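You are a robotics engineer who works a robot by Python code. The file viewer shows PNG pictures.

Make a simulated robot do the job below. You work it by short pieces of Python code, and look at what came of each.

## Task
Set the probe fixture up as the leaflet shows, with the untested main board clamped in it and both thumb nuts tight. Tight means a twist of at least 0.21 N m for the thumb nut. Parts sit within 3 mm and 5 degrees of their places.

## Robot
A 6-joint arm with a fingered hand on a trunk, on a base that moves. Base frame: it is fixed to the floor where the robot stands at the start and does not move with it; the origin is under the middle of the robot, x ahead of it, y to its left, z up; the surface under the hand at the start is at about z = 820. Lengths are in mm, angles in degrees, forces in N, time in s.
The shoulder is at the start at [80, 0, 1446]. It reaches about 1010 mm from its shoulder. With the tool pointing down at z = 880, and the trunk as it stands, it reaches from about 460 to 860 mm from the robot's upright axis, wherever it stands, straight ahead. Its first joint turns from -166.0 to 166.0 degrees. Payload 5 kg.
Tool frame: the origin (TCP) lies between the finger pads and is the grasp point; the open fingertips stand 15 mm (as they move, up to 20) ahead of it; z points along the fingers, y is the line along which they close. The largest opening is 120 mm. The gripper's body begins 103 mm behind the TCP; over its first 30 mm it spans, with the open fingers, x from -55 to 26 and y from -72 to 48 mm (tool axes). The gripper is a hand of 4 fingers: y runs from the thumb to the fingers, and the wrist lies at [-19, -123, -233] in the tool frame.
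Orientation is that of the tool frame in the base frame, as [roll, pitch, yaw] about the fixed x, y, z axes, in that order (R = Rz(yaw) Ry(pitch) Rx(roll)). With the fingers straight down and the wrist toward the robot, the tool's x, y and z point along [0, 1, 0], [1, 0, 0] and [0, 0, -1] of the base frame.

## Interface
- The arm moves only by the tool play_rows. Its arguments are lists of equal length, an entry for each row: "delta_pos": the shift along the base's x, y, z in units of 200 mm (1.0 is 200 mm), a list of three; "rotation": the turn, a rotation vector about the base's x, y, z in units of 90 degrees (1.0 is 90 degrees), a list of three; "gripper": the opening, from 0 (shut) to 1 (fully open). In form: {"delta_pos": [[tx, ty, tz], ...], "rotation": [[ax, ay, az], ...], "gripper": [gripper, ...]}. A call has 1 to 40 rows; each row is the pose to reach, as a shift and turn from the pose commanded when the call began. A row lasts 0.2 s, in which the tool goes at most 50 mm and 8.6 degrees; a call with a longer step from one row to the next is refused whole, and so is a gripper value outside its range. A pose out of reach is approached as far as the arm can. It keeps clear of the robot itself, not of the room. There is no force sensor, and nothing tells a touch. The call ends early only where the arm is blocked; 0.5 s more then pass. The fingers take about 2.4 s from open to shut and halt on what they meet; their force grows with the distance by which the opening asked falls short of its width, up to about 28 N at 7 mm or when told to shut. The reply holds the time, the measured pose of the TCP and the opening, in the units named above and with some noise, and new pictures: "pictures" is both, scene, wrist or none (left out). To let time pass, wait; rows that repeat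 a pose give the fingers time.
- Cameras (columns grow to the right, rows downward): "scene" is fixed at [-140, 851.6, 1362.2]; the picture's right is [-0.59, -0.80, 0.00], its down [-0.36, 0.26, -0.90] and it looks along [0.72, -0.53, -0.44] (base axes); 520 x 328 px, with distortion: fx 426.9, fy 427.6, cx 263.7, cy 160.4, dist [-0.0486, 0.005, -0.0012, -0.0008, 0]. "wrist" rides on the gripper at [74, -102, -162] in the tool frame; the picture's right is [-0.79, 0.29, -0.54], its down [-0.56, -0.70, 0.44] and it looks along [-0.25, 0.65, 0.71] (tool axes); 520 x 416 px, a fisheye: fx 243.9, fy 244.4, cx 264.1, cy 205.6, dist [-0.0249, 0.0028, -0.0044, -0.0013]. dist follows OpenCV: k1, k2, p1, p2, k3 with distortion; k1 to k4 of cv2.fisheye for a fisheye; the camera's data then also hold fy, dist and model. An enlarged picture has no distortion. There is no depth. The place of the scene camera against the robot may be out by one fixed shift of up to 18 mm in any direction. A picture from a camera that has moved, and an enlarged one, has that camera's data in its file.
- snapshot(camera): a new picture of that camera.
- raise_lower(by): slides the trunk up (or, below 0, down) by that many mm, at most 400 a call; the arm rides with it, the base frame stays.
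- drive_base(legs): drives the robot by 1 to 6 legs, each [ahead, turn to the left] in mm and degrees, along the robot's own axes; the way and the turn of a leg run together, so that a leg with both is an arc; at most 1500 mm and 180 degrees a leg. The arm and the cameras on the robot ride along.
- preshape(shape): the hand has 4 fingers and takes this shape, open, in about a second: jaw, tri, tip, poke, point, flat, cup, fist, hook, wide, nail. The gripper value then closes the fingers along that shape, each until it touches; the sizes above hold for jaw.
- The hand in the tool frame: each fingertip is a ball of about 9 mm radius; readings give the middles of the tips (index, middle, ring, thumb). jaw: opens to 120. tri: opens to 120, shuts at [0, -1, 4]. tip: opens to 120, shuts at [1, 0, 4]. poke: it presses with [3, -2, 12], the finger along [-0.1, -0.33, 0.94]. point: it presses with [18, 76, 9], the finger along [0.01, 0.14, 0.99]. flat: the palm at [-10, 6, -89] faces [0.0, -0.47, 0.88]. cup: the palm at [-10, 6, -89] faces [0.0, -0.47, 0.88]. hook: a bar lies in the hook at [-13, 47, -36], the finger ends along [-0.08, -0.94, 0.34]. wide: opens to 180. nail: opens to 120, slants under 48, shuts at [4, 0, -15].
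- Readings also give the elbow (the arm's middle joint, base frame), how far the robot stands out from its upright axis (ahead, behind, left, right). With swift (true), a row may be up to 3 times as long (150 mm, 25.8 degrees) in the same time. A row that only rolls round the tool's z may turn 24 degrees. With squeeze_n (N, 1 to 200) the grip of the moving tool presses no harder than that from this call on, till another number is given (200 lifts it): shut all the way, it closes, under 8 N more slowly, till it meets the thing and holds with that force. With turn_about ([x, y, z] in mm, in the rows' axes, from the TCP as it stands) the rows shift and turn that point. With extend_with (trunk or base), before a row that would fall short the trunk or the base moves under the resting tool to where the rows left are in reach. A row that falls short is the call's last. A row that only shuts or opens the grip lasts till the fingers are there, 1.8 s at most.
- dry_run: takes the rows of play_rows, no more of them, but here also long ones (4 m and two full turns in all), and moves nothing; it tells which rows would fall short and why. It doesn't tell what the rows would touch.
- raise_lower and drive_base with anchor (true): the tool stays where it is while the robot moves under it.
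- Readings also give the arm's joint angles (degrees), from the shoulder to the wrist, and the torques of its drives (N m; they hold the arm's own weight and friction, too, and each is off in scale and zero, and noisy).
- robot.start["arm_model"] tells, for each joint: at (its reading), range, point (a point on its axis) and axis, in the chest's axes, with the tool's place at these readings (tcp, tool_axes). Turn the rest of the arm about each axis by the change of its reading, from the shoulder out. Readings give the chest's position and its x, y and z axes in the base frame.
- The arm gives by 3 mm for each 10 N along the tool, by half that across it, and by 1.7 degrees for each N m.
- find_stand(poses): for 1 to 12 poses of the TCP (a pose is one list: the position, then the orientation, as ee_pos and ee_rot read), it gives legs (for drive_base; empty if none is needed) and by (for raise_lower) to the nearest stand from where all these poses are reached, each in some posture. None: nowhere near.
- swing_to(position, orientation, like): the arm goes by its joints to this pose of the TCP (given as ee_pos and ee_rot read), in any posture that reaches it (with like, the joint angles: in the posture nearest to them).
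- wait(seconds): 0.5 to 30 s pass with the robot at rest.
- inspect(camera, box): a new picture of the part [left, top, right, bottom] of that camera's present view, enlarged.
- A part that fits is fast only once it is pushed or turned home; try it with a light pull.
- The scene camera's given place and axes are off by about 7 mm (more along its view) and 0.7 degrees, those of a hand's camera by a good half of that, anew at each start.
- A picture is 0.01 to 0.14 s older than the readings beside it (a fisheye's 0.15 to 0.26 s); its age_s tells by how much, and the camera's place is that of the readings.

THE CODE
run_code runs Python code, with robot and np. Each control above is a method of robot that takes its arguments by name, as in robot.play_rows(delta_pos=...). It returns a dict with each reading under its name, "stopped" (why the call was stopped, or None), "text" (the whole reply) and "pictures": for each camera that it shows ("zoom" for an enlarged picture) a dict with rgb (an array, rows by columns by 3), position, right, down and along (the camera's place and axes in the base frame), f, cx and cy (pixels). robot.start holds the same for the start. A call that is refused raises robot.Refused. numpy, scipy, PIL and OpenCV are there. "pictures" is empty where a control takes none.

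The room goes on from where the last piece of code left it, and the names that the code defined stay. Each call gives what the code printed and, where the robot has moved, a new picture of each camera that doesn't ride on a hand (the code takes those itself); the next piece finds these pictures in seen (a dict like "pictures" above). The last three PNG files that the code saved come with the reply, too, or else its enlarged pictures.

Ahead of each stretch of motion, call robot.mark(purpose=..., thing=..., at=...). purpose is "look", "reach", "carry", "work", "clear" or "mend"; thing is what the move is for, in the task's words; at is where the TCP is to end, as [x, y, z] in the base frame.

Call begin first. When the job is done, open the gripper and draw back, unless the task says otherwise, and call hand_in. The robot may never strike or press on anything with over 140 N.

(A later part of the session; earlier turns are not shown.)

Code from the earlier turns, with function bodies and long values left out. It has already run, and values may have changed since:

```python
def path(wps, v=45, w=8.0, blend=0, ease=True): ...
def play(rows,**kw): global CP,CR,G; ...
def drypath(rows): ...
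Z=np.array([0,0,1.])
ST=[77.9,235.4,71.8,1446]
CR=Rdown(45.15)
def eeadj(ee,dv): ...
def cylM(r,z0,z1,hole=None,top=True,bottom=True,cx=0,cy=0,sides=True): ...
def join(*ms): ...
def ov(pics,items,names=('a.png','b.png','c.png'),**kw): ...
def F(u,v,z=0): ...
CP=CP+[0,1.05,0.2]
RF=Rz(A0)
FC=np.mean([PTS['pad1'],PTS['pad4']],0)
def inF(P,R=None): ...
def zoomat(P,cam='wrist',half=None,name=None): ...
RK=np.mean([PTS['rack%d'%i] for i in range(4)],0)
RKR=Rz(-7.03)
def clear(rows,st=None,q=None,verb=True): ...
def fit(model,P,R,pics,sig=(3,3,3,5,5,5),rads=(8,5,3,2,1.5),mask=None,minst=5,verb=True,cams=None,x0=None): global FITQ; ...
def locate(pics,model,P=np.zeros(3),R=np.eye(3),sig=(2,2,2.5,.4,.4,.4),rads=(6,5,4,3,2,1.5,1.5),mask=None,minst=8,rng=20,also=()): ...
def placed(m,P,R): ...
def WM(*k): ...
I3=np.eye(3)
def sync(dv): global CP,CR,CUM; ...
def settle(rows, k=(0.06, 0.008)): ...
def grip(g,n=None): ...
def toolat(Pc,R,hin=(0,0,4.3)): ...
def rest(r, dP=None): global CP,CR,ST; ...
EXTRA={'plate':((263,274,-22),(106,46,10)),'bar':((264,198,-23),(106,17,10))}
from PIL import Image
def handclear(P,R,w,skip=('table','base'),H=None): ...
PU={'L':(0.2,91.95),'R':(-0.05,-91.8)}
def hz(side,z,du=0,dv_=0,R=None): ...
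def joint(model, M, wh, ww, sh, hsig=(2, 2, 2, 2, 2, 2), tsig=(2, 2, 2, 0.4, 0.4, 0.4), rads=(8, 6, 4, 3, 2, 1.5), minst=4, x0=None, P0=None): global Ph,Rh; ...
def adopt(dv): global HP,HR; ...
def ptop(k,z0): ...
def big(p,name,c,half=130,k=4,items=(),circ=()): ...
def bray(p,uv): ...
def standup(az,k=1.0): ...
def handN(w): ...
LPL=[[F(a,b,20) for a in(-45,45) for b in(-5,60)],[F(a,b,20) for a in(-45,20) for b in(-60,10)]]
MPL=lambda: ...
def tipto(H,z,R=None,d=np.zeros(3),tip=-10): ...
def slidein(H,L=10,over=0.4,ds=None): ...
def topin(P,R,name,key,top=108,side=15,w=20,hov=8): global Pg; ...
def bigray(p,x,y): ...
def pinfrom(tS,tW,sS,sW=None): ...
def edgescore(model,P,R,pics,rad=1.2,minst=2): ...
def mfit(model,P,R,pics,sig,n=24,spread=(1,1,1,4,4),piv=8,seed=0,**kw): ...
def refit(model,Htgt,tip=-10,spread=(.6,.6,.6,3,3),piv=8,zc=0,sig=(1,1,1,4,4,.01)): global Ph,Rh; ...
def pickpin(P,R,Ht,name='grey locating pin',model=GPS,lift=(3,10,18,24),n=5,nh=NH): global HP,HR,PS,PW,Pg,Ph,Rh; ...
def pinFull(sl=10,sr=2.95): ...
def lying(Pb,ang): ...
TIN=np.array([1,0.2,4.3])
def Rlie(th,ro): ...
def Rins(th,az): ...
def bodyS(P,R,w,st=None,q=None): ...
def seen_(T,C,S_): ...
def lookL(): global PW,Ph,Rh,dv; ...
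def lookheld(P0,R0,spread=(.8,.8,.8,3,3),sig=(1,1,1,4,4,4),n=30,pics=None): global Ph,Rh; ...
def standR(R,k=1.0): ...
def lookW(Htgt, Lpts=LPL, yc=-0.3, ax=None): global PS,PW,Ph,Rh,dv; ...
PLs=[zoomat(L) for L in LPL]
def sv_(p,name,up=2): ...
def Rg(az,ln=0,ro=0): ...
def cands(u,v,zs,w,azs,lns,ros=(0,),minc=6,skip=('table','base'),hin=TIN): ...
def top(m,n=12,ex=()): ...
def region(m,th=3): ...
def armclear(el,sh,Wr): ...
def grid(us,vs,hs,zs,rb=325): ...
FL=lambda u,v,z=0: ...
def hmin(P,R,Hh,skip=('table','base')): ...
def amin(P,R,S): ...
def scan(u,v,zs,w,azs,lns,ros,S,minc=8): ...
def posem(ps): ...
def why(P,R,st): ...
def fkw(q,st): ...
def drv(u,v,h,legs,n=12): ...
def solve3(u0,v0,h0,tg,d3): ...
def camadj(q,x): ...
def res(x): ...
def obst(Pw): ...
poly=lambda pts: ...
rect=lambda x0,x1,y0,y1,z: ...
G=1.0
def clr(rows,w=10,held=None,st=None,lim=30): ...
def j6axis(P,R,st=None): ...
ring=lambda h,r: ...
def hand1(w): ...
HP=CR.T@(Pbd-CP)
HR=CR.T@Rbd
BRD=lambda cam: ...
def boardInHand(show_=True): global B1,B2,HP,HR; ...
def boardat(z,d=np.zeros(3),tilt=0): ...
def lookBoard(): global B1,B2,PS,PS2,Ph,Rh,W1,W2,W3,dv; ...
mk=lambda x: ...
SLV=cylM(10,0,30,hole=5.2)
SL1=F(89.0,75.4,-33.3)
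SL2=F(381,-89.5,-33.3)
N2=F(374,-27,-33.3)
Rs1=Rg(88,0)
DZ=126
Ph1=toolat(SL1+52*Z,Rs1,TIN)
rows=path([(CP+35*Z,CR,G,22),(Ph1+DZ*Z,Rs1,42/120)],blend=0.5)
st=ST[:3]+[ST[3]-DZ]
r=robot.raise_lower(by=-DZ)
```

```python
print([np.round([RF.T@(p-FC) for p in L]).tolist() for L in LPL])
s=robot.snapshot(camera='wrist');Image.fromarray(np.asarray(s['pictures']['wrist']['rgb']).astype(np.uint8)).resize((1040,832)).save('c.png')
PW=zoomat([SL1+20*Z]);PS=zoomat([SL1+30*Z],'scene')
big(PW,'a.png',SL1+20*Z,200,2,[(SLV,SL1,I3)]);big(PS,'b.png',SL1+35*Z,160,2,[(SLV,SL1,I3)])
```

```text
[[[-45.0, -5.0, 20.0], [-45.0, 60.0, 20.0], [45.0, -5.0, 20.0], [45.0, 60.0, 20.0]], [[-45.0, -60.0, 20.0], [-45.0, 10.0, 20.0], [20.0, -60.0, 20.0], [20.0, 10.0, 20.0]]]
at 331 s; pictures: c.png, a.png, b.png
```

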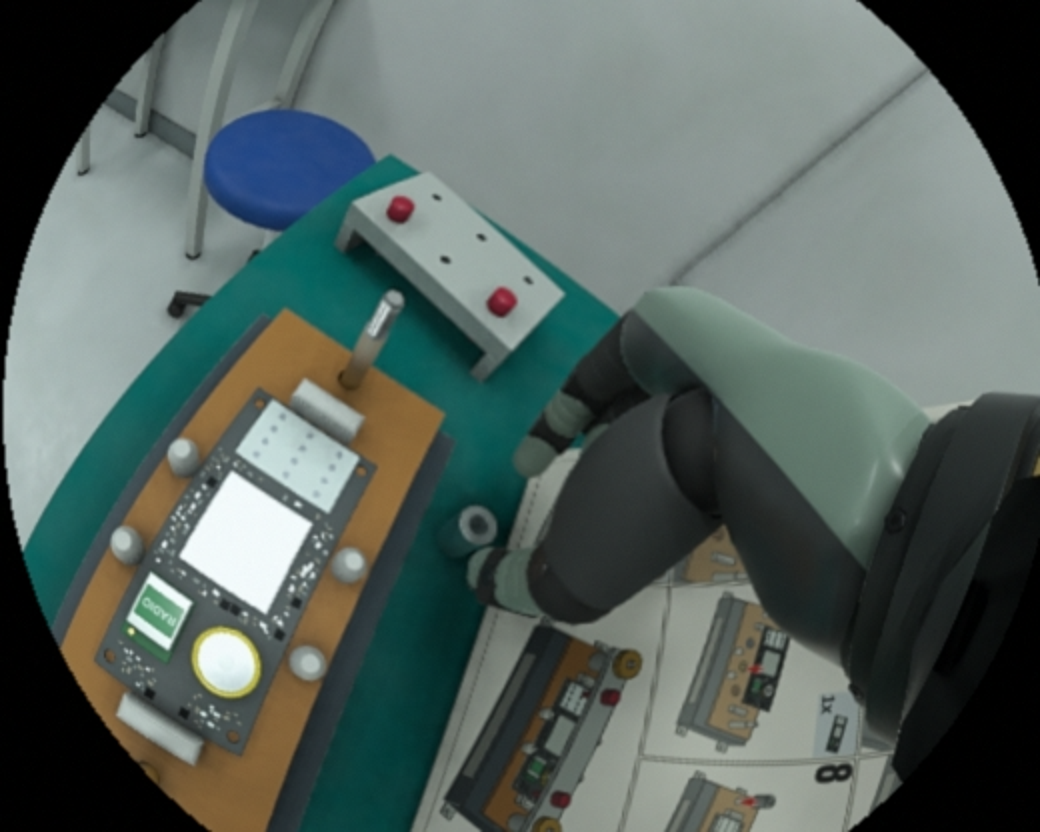

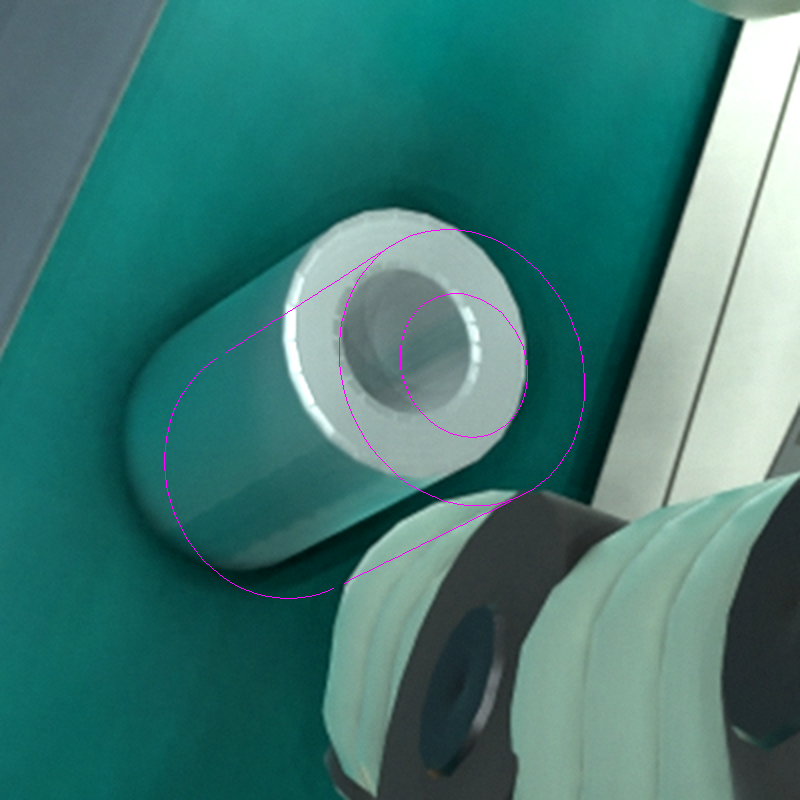

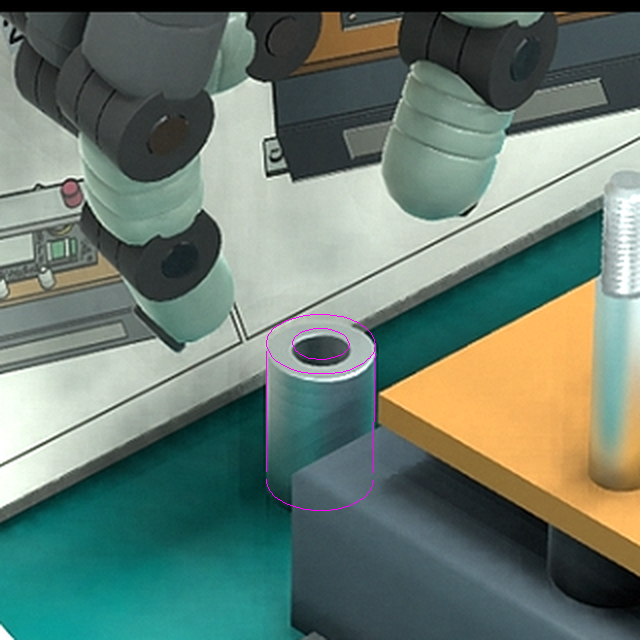

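```python
ROOM=lambda:join(MPL(),placed(ptop('L',58),FC,RF),placed(ptop('R',58),FC,RF),WM('rack'))
PL1=zoomat([F(-45,60,20),F(45,60,20),F(-45,105,20),F(45,105,20),F(0,92,78)]);PL2=zoomat([RK+RKR@[a,b,0] for a in(-70,70) for b in(-42,42)]);PL3=zoomat([F(45,-60,20),F(45,20,20),F(0,-70,30)])
dv=locate([PL1,PL2,PL3,PW],join(ROOM(),placed(SLV,SL1,I3)),rng=25,minst=4,rads=(10,8,6,4,3,2,1.5,1.5),sig=(3,3,3,.5,.5,.5))
Ph,Rh=fit(SLV,SL1,I3,[PW,PS],sig=(1,1,.3,.01,.01,.01),minst=2.5,rads=(6,4,3,2,1.5));print(inF(Ph))
Ph2,_=fit(SLV,SL1,I3,[PW],sig=(2,2,2,.01,.01,.01),minst=2.5,rads=(6,4,3,2,1.5));print(inF(Ph2))
ov([PL1,PL2],[(ROOM(),np.zeros(3),I3)]);big(PW,'c.png',SL1+20*Z,200,2,[(SLV,Ph,I3)])
```

```text
tool true-cmd [ 1.97 -2.16  5.39 -0.01 -0.37 -0.08] sd [0.03 0.09 0.09 0.07 0.04 0.02] n [384, 103, 469, 148] inl 0.89
fit d [-0.51  0.21 -0.87  0.   -0.   -0.  ] sd [0.05 0.07 0.12 0.01 0.01 0.01] n [240, 176] inl 0.91
uvz [ 88.51  75.66 -34.17]
fit d [-0.56  0.12 -0.76 -0.   -0.   -0.  ] sd [0.17 0.28 0.51 0.01 0.01 0.01] n [239] inl 0.95
uvz [ 88.46  75.58 -34.06]
at 331 s; pictures: a.png, b.png, c.png
```

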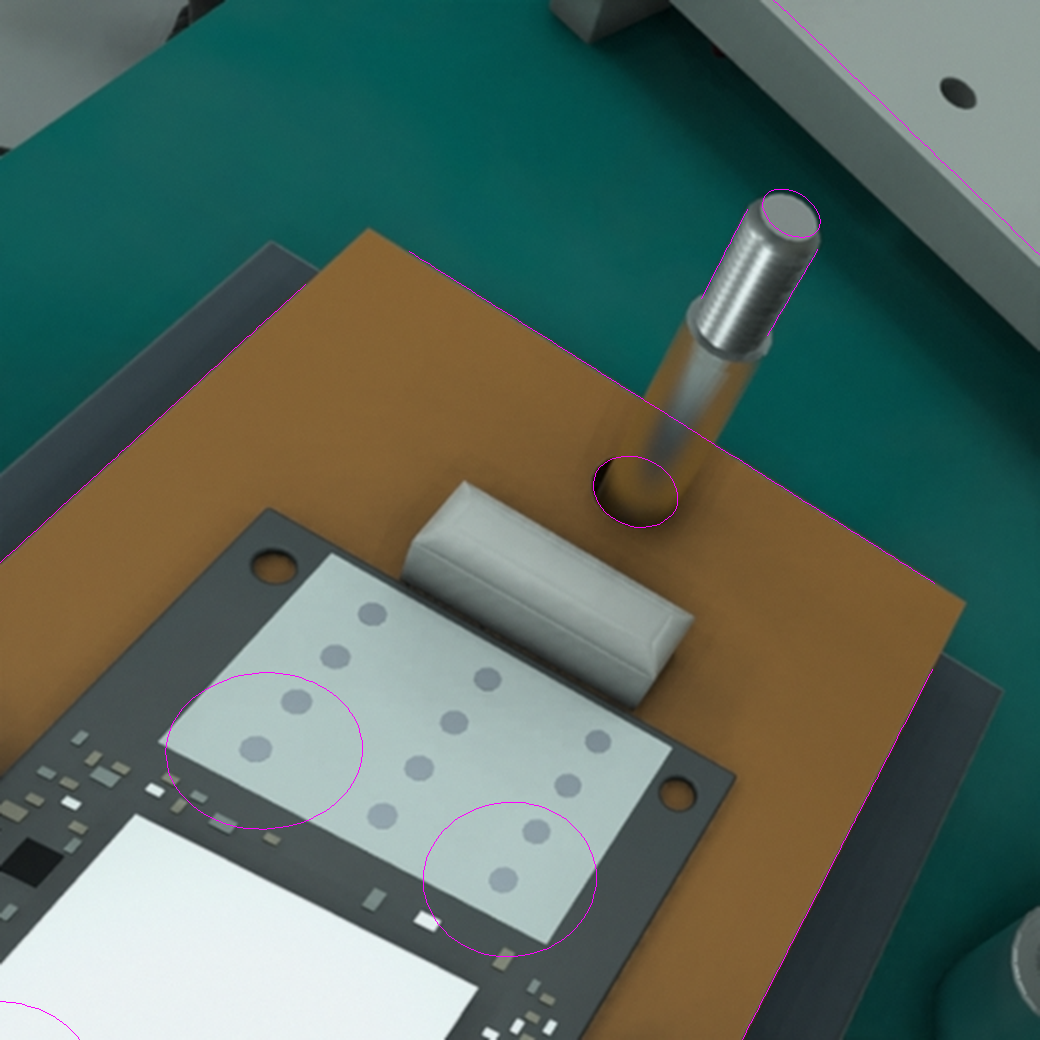

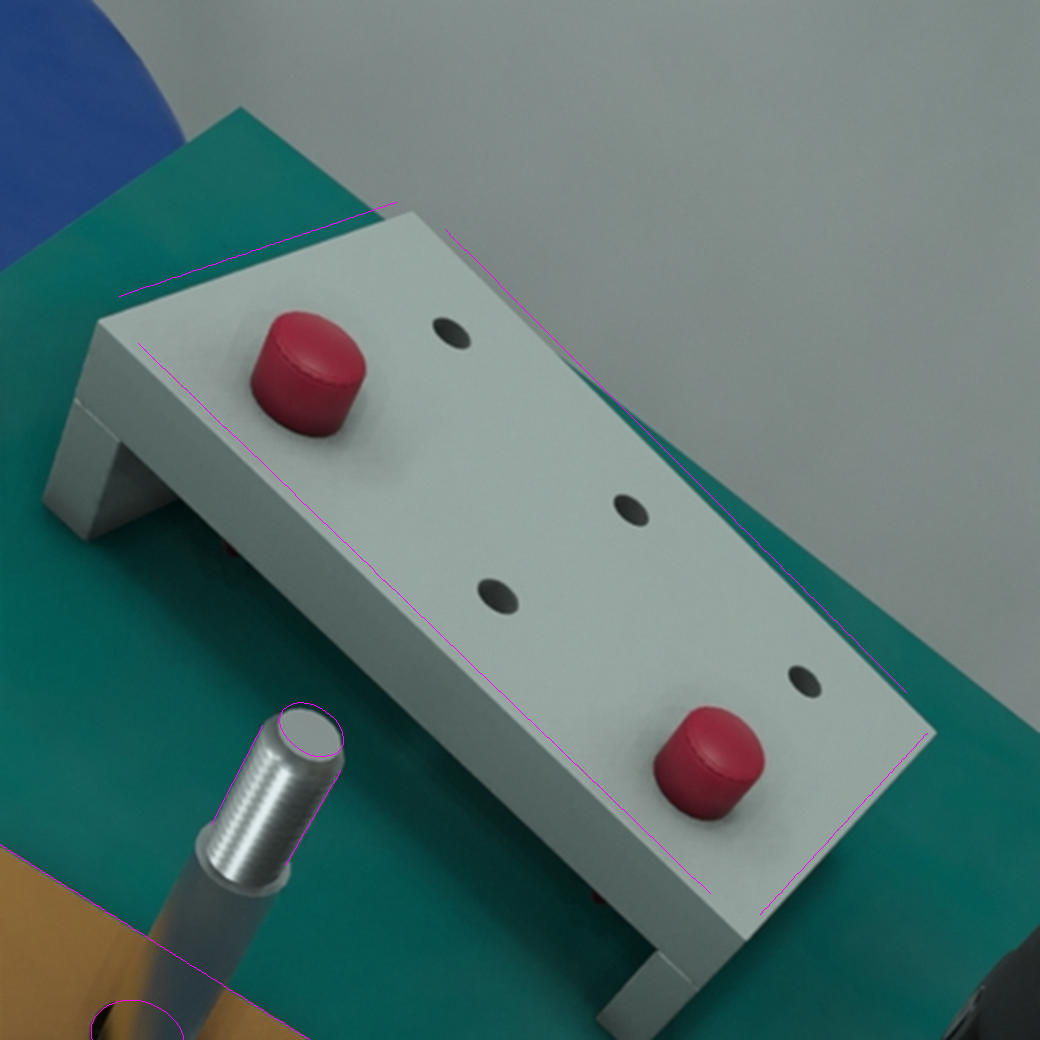

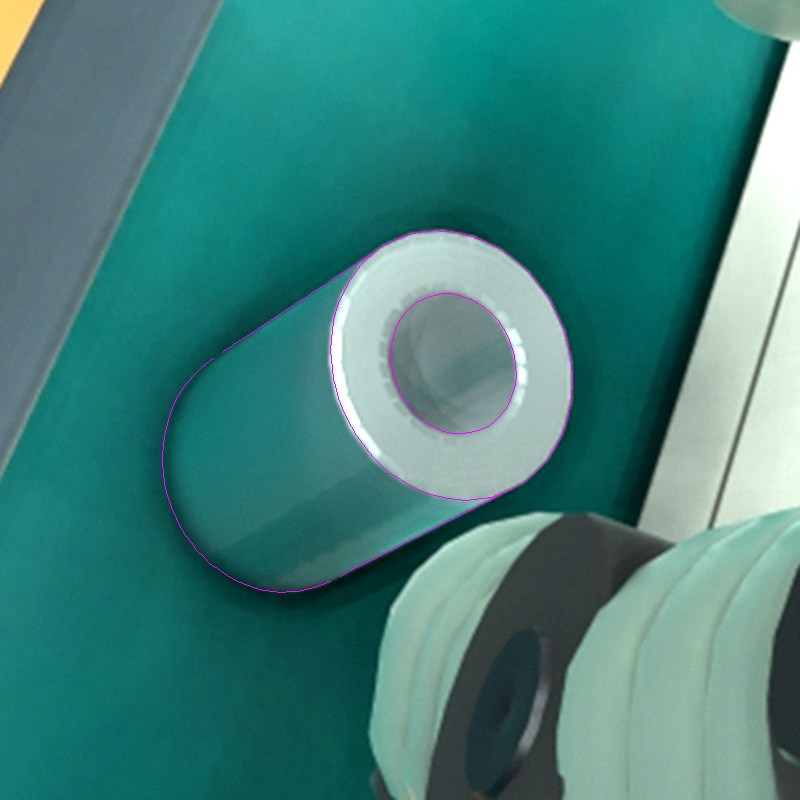

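```python
d_=dv.copy();d_[2]=0;sync(d_);SL1=F(88.5,75.6,-33.9)
rows=settle(path([(toolat(SL1+38*Z,Rs1,TIN),Rs1,G,12),(toolat(SL1+27*Z,Rs1,TIN),Rs1,G,8)]))
play(rows)
def looksl(P0,model=None,Ls=None,M=None):
    global PW,PS,PLs,Ph,Rh
    model=model or SLV;M=M or join(MPL(),placed(ptop('L',58),FC,RF),placed(ptop('R',58),FC,RF))
    PW=zoomat([P0+20*Z]);PS=zoomat([P0+25*Z],'scene');PLs=[zoomat(L) for L in Ls]
    dv=locate(PLs+[PW],join(M,placed(model,P0,I3)),rng=25,minst=4,rads=(10,8,6,4,3,2,1.5,1.5),sig=(3,3,3,.5,.5,.5))
    Ph,Rh=fit(model,P0,I3,[PW],sig=(1,1,.5,.01,.01,.01),minst=2.5,rads=(6,4,3,2,1.5));Pe,Re=eeadj((CP,CR),dv);print(inF(Ph),'in tool',Re.T@(Ph+24*Z-Pe))
    big(PW,'a.png',P0+20*Z,200,2,[(model,Ph,I3)]);big(PS,'b.png',P0+25*Z,130,3,[(model,Ph,I3)]);return dv
dv=looksl(SL1,Ls=[[F(-45,60,20),F(45,60,20),F(-45,105,20),F(45,105,20),F(0,92,78)],[F(45,-60,20),F(45,20,20),F(0,-70,30)]])
```

```text
t 332.5 stop None pos [495.9, 349.9, 853.0] err [-0.88  1.25  0.81] rerr [-0.12  0.29  0.06] w 43.5
  q [-40.4, 49.4, 0.0, 48.3, 12.1, -62.8, -19.8] tq [-1.78, 32.74, 0.78, 11.63, 0.55, 0.98, 0.18] chest [298.0, -474.8, 1314.6] tips [[-0.1, 30.4, 5.2], [-10.6, -4.7, -54.9], [-33.1, -8.2, -65.7], [0.3, -31.0, 3.1]]
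tool true-cmd [ 0.06 -0.74  1.08 -0.16 -0.18 -0.03] sd [0.02 0.05 0.07 0.07 0.04 0.02] n [358, 358, 248] inl 0.92
fit d [-0.02 -0.02 -0.05  0.   -0.   -0.  ] sd [0.12 0.21 0.32 0.01 0.01 0.01] n [227] inl 0.97
uvz [ 88.48  75.58 -33.95] in tool [1.06 0.95 8.42]
at 333 s; pictures: scene, a.png, b.png
```

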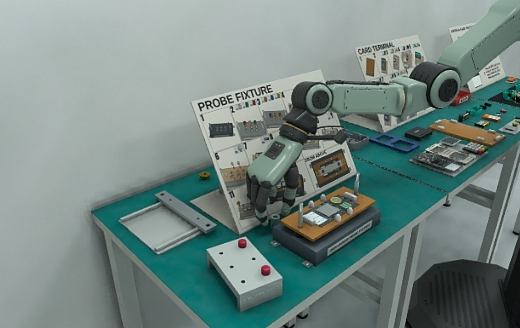

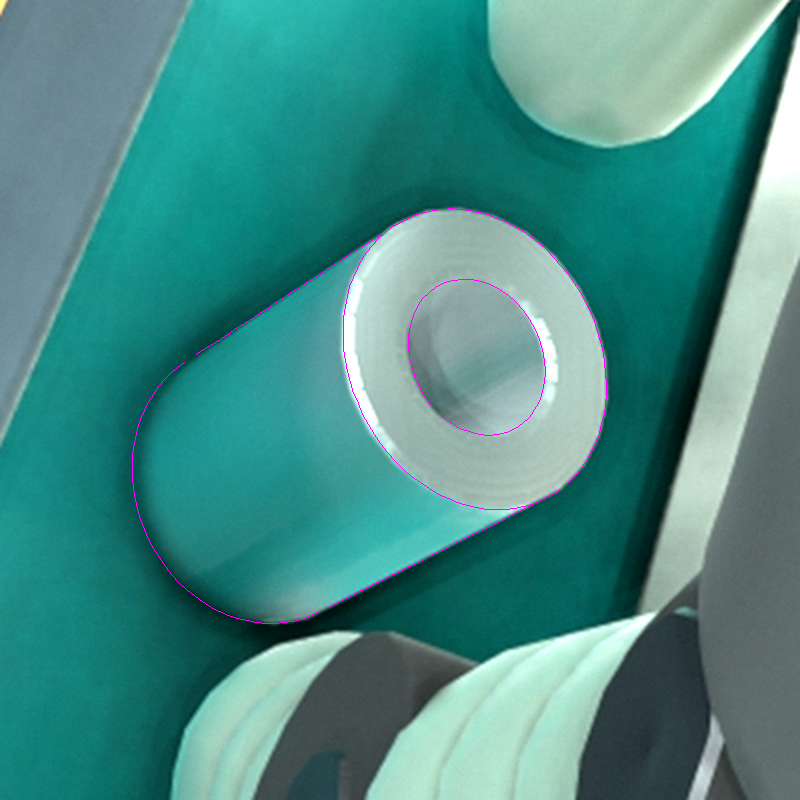

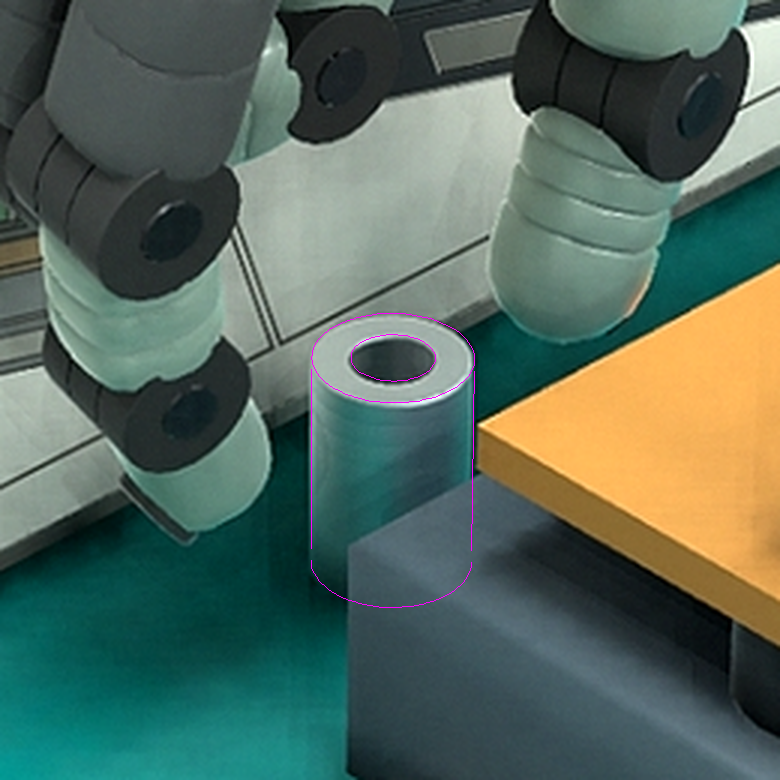

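```python
sync(dv);TS=np.array([0.8,0,4.3])
Pg=toolat(SL1+23*Z,CR,TS)
play([(Pg+[0,0,1.5],CR,34/120),(Pg,CR,27/120)])
grip(0,6)
```

```text
t 333.4 stop None pos [494.5, 349.1, 847.9] err [-2.05  0.26 -0.29] rerr [-0.06  0.46  0.09] w 30.8
  q [-40.4, 49.5, 0.0, 47.2, 12.2, -61.8, -20.0] tq [-1.72, 32.82, 0.85, 11.91, 0.49, 1.08, 0.14] chest [298.0, -474.8, 1314.6] tips [[1.1, 24.3, 3.9], [-10.8, -3.1, -56.8], [-32.9, -8.1, -65.0], [0.6, -26.3, 3.6]]
t 334.5 stop None pos [494.5, 349.1, 847.8] err [-2.05  0.26 -0.39] rerr [-0.06  0.46  0.09] w 15.2
  q [-40.4, 49.4, 0.0, 47.3, 12.2, -61.8, -20.0] tq [-1.79, 33.06, 0.81, 11.26, 0.57, 1.09, 0.14] chest [298.0, -474.7, 1314.6] tips [[2.1, 14.9, 4.4], [-10.1, -5.4, -58.2], [-32.8, -8.4, -68.3], [-0.8, -20.1, 3.4]]
at 334 s; pictures: scene
```

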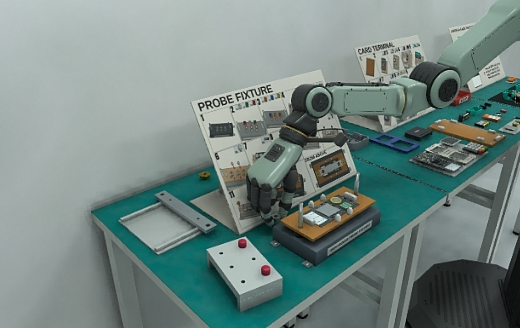

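```python
dv=looksl(SL1,Ls=[[F(-45,60,20),F(45,60,20),F(-45,105,20),F(45,105,20),F(0,92,78)],[F(45,-60,20),F(45,20,20),F(0,-70,30)]])
Ph,Rh=mfit(SLV,SL1,I3,[PW,PS],(2,2,1,4,4,.01),spread=(1,1,.3,2,2),piv=15);print(inF(Ph,Rh))
big(PW,'a.png',SL1+20*Z,200,2,[(SLV,Ph,Rh)]);big(PS,'b.png',SL1+25*Z,130,3,[(SLV,Ph,Rh)])
```

```text
tool true-cmd [-0.05  0.9  -0.42 -0.05  0.15  0.02] sd [0.02 0.06 0.08 0.08 0.05 0.02] n [267, 327, 178] inl 0.87
fit d [ 0.01 -0.06  0.11  0.    0.   -0.  ] sd [0.15 0.29 0.4  0.01 0.01 0.01] n [162] inl 0.93
uvz [ 88.5   75.54 -33.79] in tool [ 0.79 -0.96  2.78]
1486.21 [ 0.9  -0.1  26.62] [  0.3  -0.8 -57.3]
1444.13 [ 1.08 -0.2  26.63] [ -0.2  -0.7 -57.3]
1440.74 [ 1.04 -0.15 26.66] [ -0.1  -0.7 -57.3]
1438.54 [ 1.01 -0.08 26.64] [ -0.1  -0.9 -57.3]
uvz [ 88.46  75.44 -33.22] rot [ 0.66 -0.41 -5.87]
at 334 s; pictures: a.png, b.png
```

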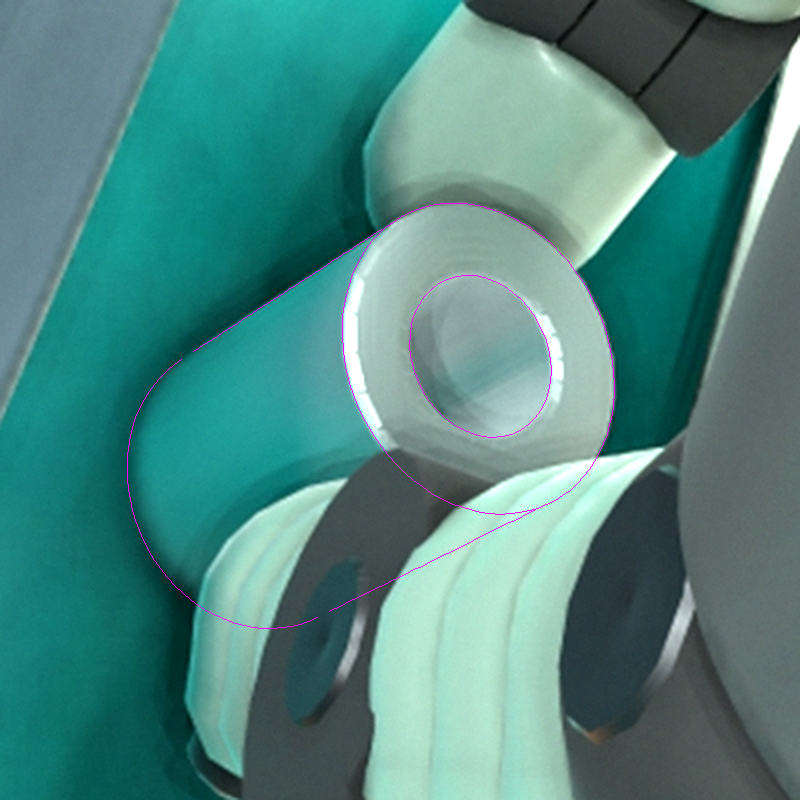

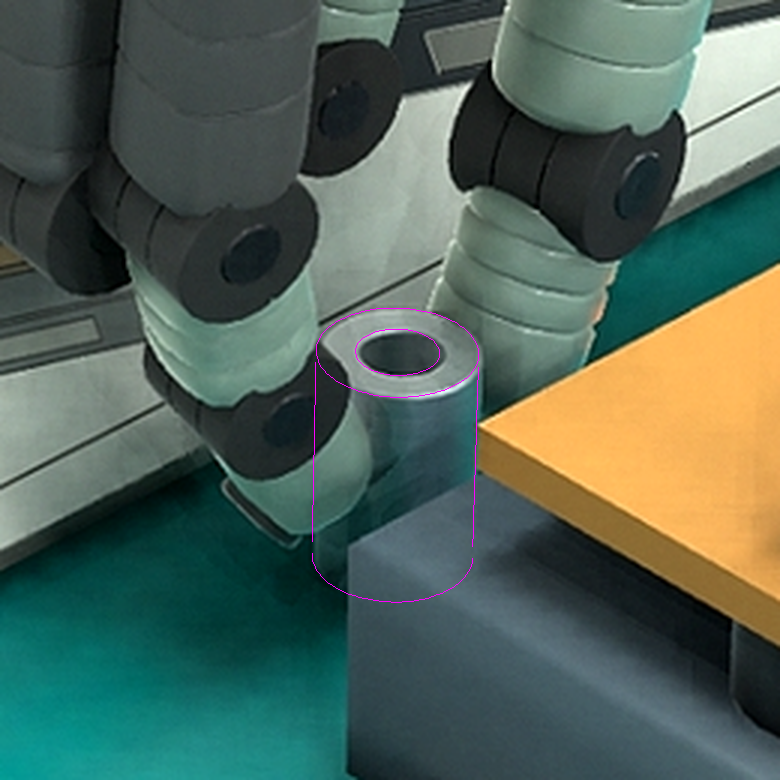

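```python
adopt(dv);print(HP,HR[:,2])
R1=standR(CR)
Hs=np.array([np.r_[HP+HR@[0,0,h],10.5] for h in (9,15,21)])
rows=settle(path([(CP+8*Z,CR,0,10),(CP+85*Z,CR,0,35),(F(45,84,92)-R1@HP,R1,0,35),hz('L',92,R=R1)+(30,),hz('L',82.5,R=R1)+(10,)],blend=0.6))
EXTRA.pop('sleeve1');clr(rows,w=18,held=Hs);print(len(rows),drypath(rows))
robot.mark(purpose='carry',thing='first grey sleeve',at=[float(x) for x in hz('L',20.1)[0]])
play(rows)
def lookpost(side,model,z,hsig=(.7,.7,.8,2.5,2.5,.01),zv=None,extra=None):
    global PS,PW,PLs,Ph,Rh
    s=1 if side=='L' else -1;P=CP+CR@HP;c=P+8*Z;T=F(*PU[side],z)
    PS=zoomat([c],'scene');PW=zoomat([c])
    PLs=[zoomat([F(a,s*b,20) for a in(-45,45) for b in (60,105)]),zoomat([F(*PU[side],20),F(*PU[side],78)])]+[zoomat(L) for L in (extra or [])]
    zb=(P-FC)[2];zs=min(zb,57.8)
    post=cylM(4.8,22,zs-2,top=False,bottom=False,cx=PU[side][0],cy=PU[side][1])
    Ms=[MPL(),placed(post,FC,RF),placed(ptop('R' if s>0 else 'L',58),FC,RF)]
    if zb>64: Ms.append(placed(cylM(4,59,min(zb-3,76),top=False,bottom=False,cx=PU[side][0],cy=PU[side][1]),FC,RF))
    M=join(*Ms)
    dv=locate(PLs+[PW],M,rng=25,minst=4,rads=(10,8,6,4,3,2,1.5,1.5));Pe,Re=eeadj((CP,CR),dv)
    P,R=Pe+Re@HP,Re@HR;print('by hand pose: base',(RF.T@(P-T)).round(2),'axis',(RF.T@R[:,2]*57.3)[:2].round(1))
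    Ph,Rh=mfit(model,P,R,[PS,PW],hsig,n=12,spread=(.5,.5,.4,1.5,1.5),piv=20)
    print('seen: base',(RF.T@(Ph-T)).round(2),'axis',(RF.T@Rh[:,2]*57.3)[:2].round(1))
    it=[(model,Ph,Rh),(M,np.zeros(3),I3)];big(PS,'a.png',c,130,3,it);big(PW,'b.png',c,200,2,it);ov([PLs[0]],[(M,np.zeros(3),I3)],names=['c.png']);return dv
dv=lookpost('L',SLV,77.85)
```

```text
[ 0.84 -0.98 26.21] [ 0.01 -0.02 -1.  ]
{'leaf': (17.2, 0, 54), 'leafsup': (25.3, 0, 54), 'postL': (17.4, 10, 15), 'base': (17.1, 0, 17), 'table': (14.4, 0, 15), 'plateF': (29.1, 0, 7), 'H:leaf': (18.9, 0, 0), 'H:leafsup': (24.3, 0, 0), 'H:postL': (-1.5, 9, 0), 'H:base': (17.8, 0, 2), 'H:table': (0.7, 0, 0)}
11 every row is in reach
t 336.8 stop None pos [405.8, 358.3, 963.4] err [-1.39  0.81 -0.07] rerr [0.32 0.61 0.07] w 13.2
  q [-47.8, 52.2, 0.0, 61.7, 7.1, -78.0, -9.3] tq [-1.45, 33.58, 0.87, 11.15, 0.48, 1.2, 0.12] chest [297.8, -474.6, 1314.6] tips [[2.1, 14.9, 4.4], [-10.9, -2.8, -69.1], [-33.6, -5.3, -78.2], [0.1, -18.9, 4.0]]
tool true-cmd [ 0.14  1.4  -2.35 -0.22 -0.25 -0.08] sd [0.19 0.31 0.26 0.22 0.15 0.09] n [357, 211, 155] inl 0.82
by hand pose: base [0.38 1.27 2.31] axis [-0.2  0.2]
1290.95 [ 0.66  0.61 28.2 ] [  1.   -0.4 -57.3]
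1274.4 [ 0.69  0.69 28.21] [  0.9  -0.6 -57.3]
1267.82 [ 0.69  0.59 28.2 ] [  0.9  -0.4 -57.3]
1265.64 [ 0.68  0.7  28.25] [  0.9  -0.5 -57.3]
seen: base [0.23 1.55 2.63] axis [-0.6  0.5]
at 337 s; pictures: scene, a.png, b.png, c.png
```

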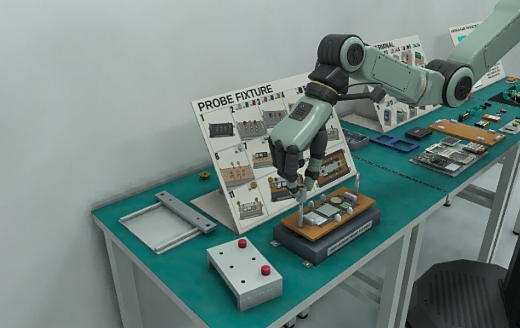

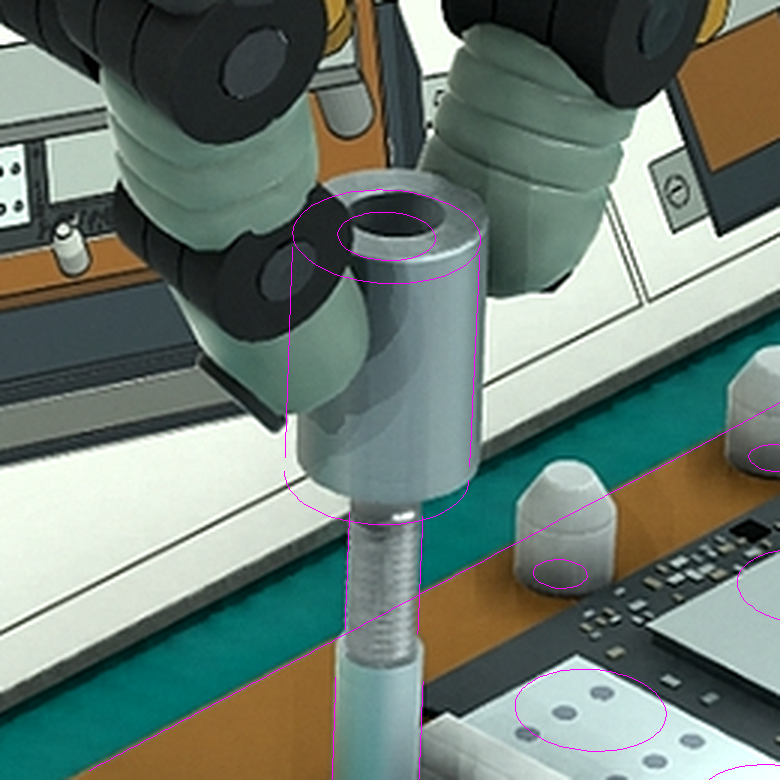

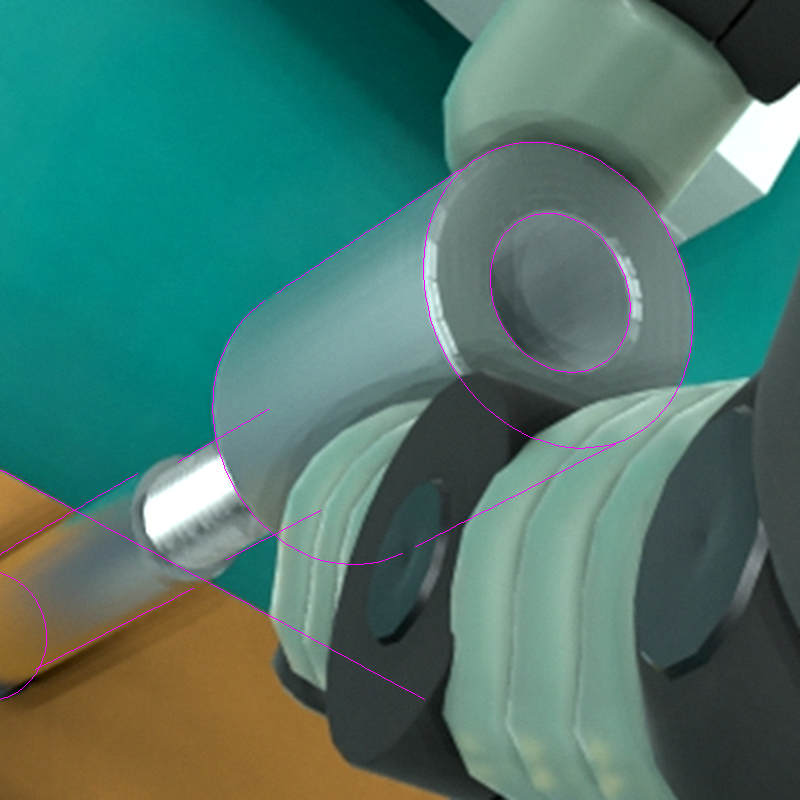

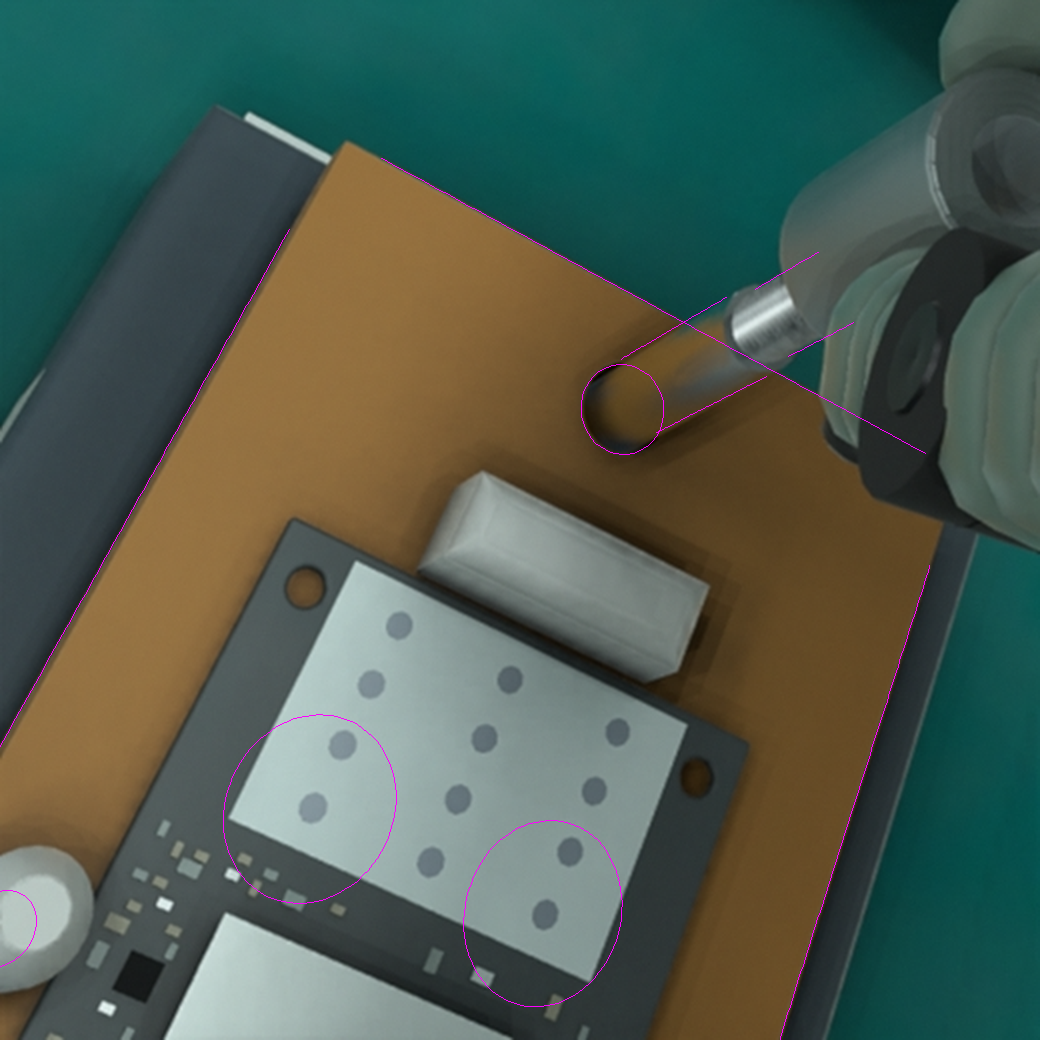

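```python
def postM(side,zb):
    s=1 if side=='L' else -1;zs=min(zb,57.8);cx,cy=PU[side]
    Ms=[MPL(),placed(ptop('R' if s>0 else 'L',58),FC,RF)]
    if zs>30: Ms.append(placed(cylM(4.8,22,zs-2,top=False,bottom=False,cx=cx,cy=cy),FC,RF))
    if zb>64: Ms.append(placed(cylM(4,59,min(zb-3,76),top=False,bottom=False,cx=cx,cy=cy),FC,RF))
    return join(*Ms)
def jpost(side,model,z,hsig=(.5,.5,.5,1.5,1.5,.01),x0=None,rads=(8,6,4,3,2,1.5)):
    T=F(*PU[side],z);P=CP+CR@HP;M=postM(side,(P-FC)[2]);c=P+8*Z
    dv=joint(model,M,[PW],PLs+[PW],[PS],hsig=hsig,rads=rads,minst=3,x0=x0)
    print('seen: base',(RF.T@(Ph-T)).round(2),'axis',(RF.T@Rh[:,2]*57.3)[:2].round(1))
    it=[(model,Ph,Rh),(M,np.zeros(3),I3)];big(PS,'a.png',c,130,3,it);big(PW,'b.png',c,200,2,it);ov([PLs[0]],[(M,np.zeros(3),I3)],names=['c.png']);return dv
dv=jpost('L',SLV,77.85,x0=np.r_[0.5,0,0,np.zeros(9)])
```

```text
tool [-0.15  0.45 -0.   -0.3   0.12  0.01] in hand [ 0.22  0.21 -0.41  0.23 -0.29  0.  ] sd [0.09 0.18 0.19 0.1  0.06 0.08 0.1  0.16 0.2  0.28 0.19 0.01] n [168, 373, 230, 175, 172] inl 0.89
seen uvz [-0.17 92.51 82.91] rot [-0.53 -0.17 -5.85]
seen: base [-0.37  0.56  5.06] axis [-0.1  0.5]
at 337 s; pictures: a.png, b.png, c.png
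```

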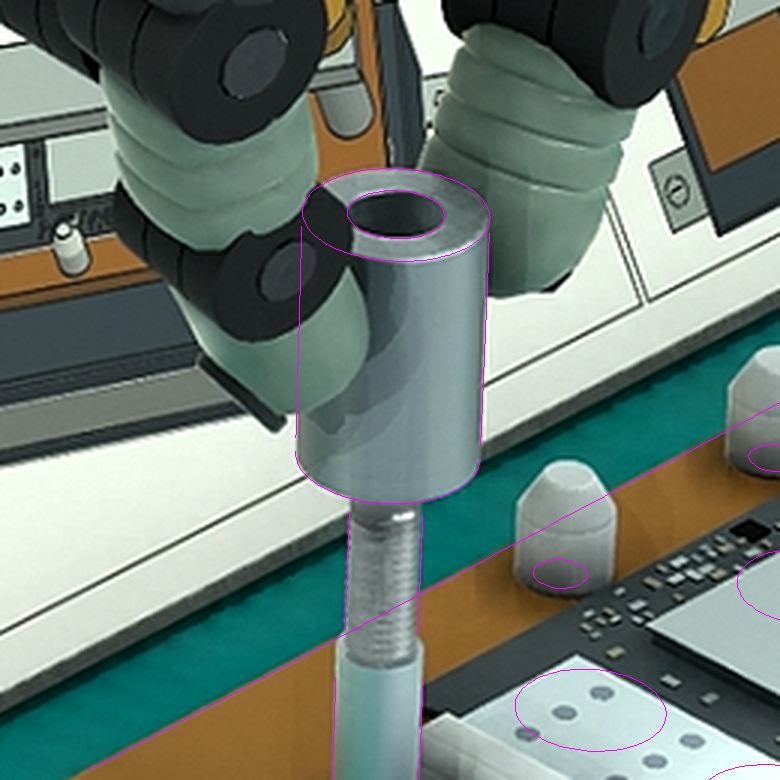

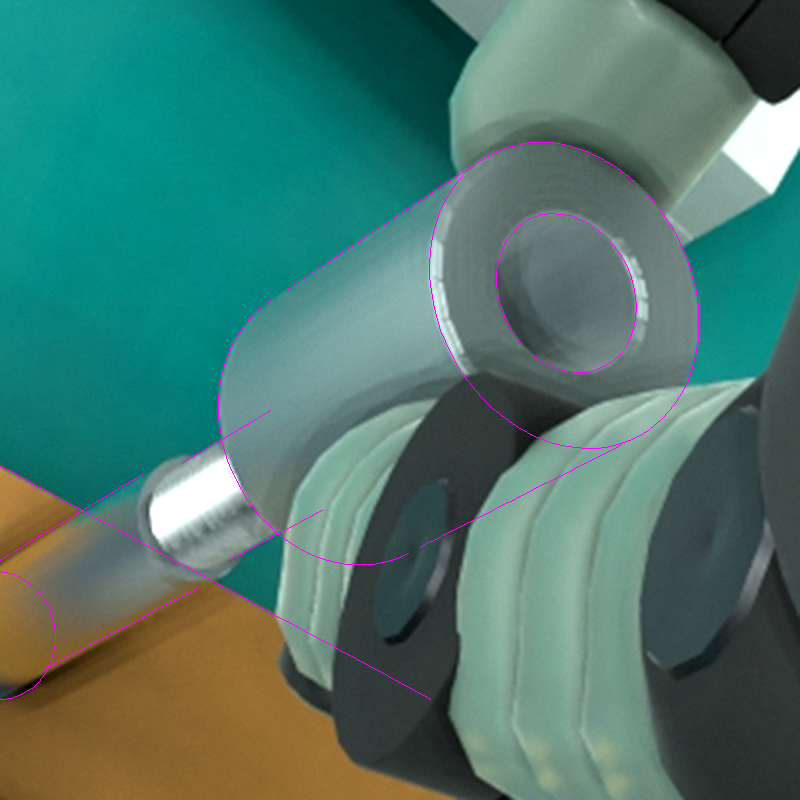

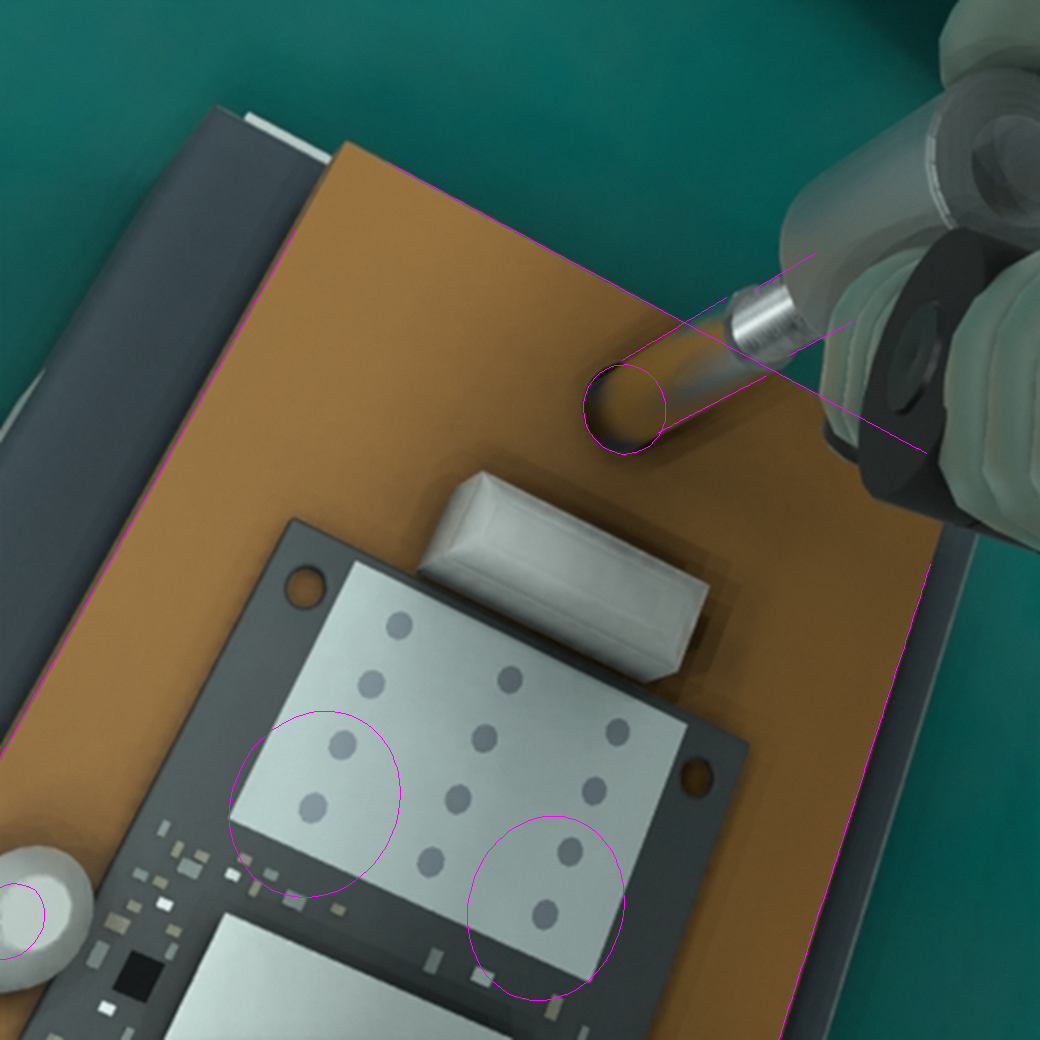

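```python
adopt(dv)
def lookp(side,model,z,extra=None,**kw):
    global PS,PW,PLs
    s=1 if side=='L' else -1;c=CP+CR@HP+8*Z
    PS=zoomat([c],'scene');PW=zoomat([c])
    PLs=[zoomat([F(a,s*b,20) for a in(-45,45) for b in (60,105)]),zoomat([F(*PU[side],20),F(*PU[side],78)])]+[zoomat(L) for L in (extra or [])]
    return jpost(side,model,z,**kw)
rows=settle([hz('L',z) for z in (80,76,71,66,61)])
play(rows)
dv=lookp('L',SLV,57.8)
```

```text
t 338.3 stop None pos [406.5, 359.5, 942.9] err [-0.97  2.07  1.34] rerr [0.63 0.5  0.05] w 13.2
  q [-47.8, 51.0, 0.0, 60.3, 7.2, -75.5, -9.6] tq [-1.95, 33.18, 0.86, 11.46, 0.36, 1.08, 0.2] chest [297.9, -474.7, 1314.6] tips [[2.1, 14.9, 4.4], [-10.9, -2.8, -69.1], [-33.6, -5.3, -78.2], [0.1, -18.9, 4.0]]
tool [-0.79  0.68  0.24 -0.54  0.24  0.25] in hand [ 0.04 -0.03 -0.26 -0.3  -0.08  0.  ] sd [0.1  0.22 0.24 0.16 0.1  0.11 0.11 0.17 0.25 0.29 0.2  0.01] n [165, 294, 160, 138, 177] inl 0.91
seen uvz [-0.69 92.45 61.52] rot [-0.75  0.03 -5.6 ]
seen: base [-0.89  0.5   3.72] axis [0.1 0.8]
at 338 s; pictures: scene, a.png, b.png, c.png
```

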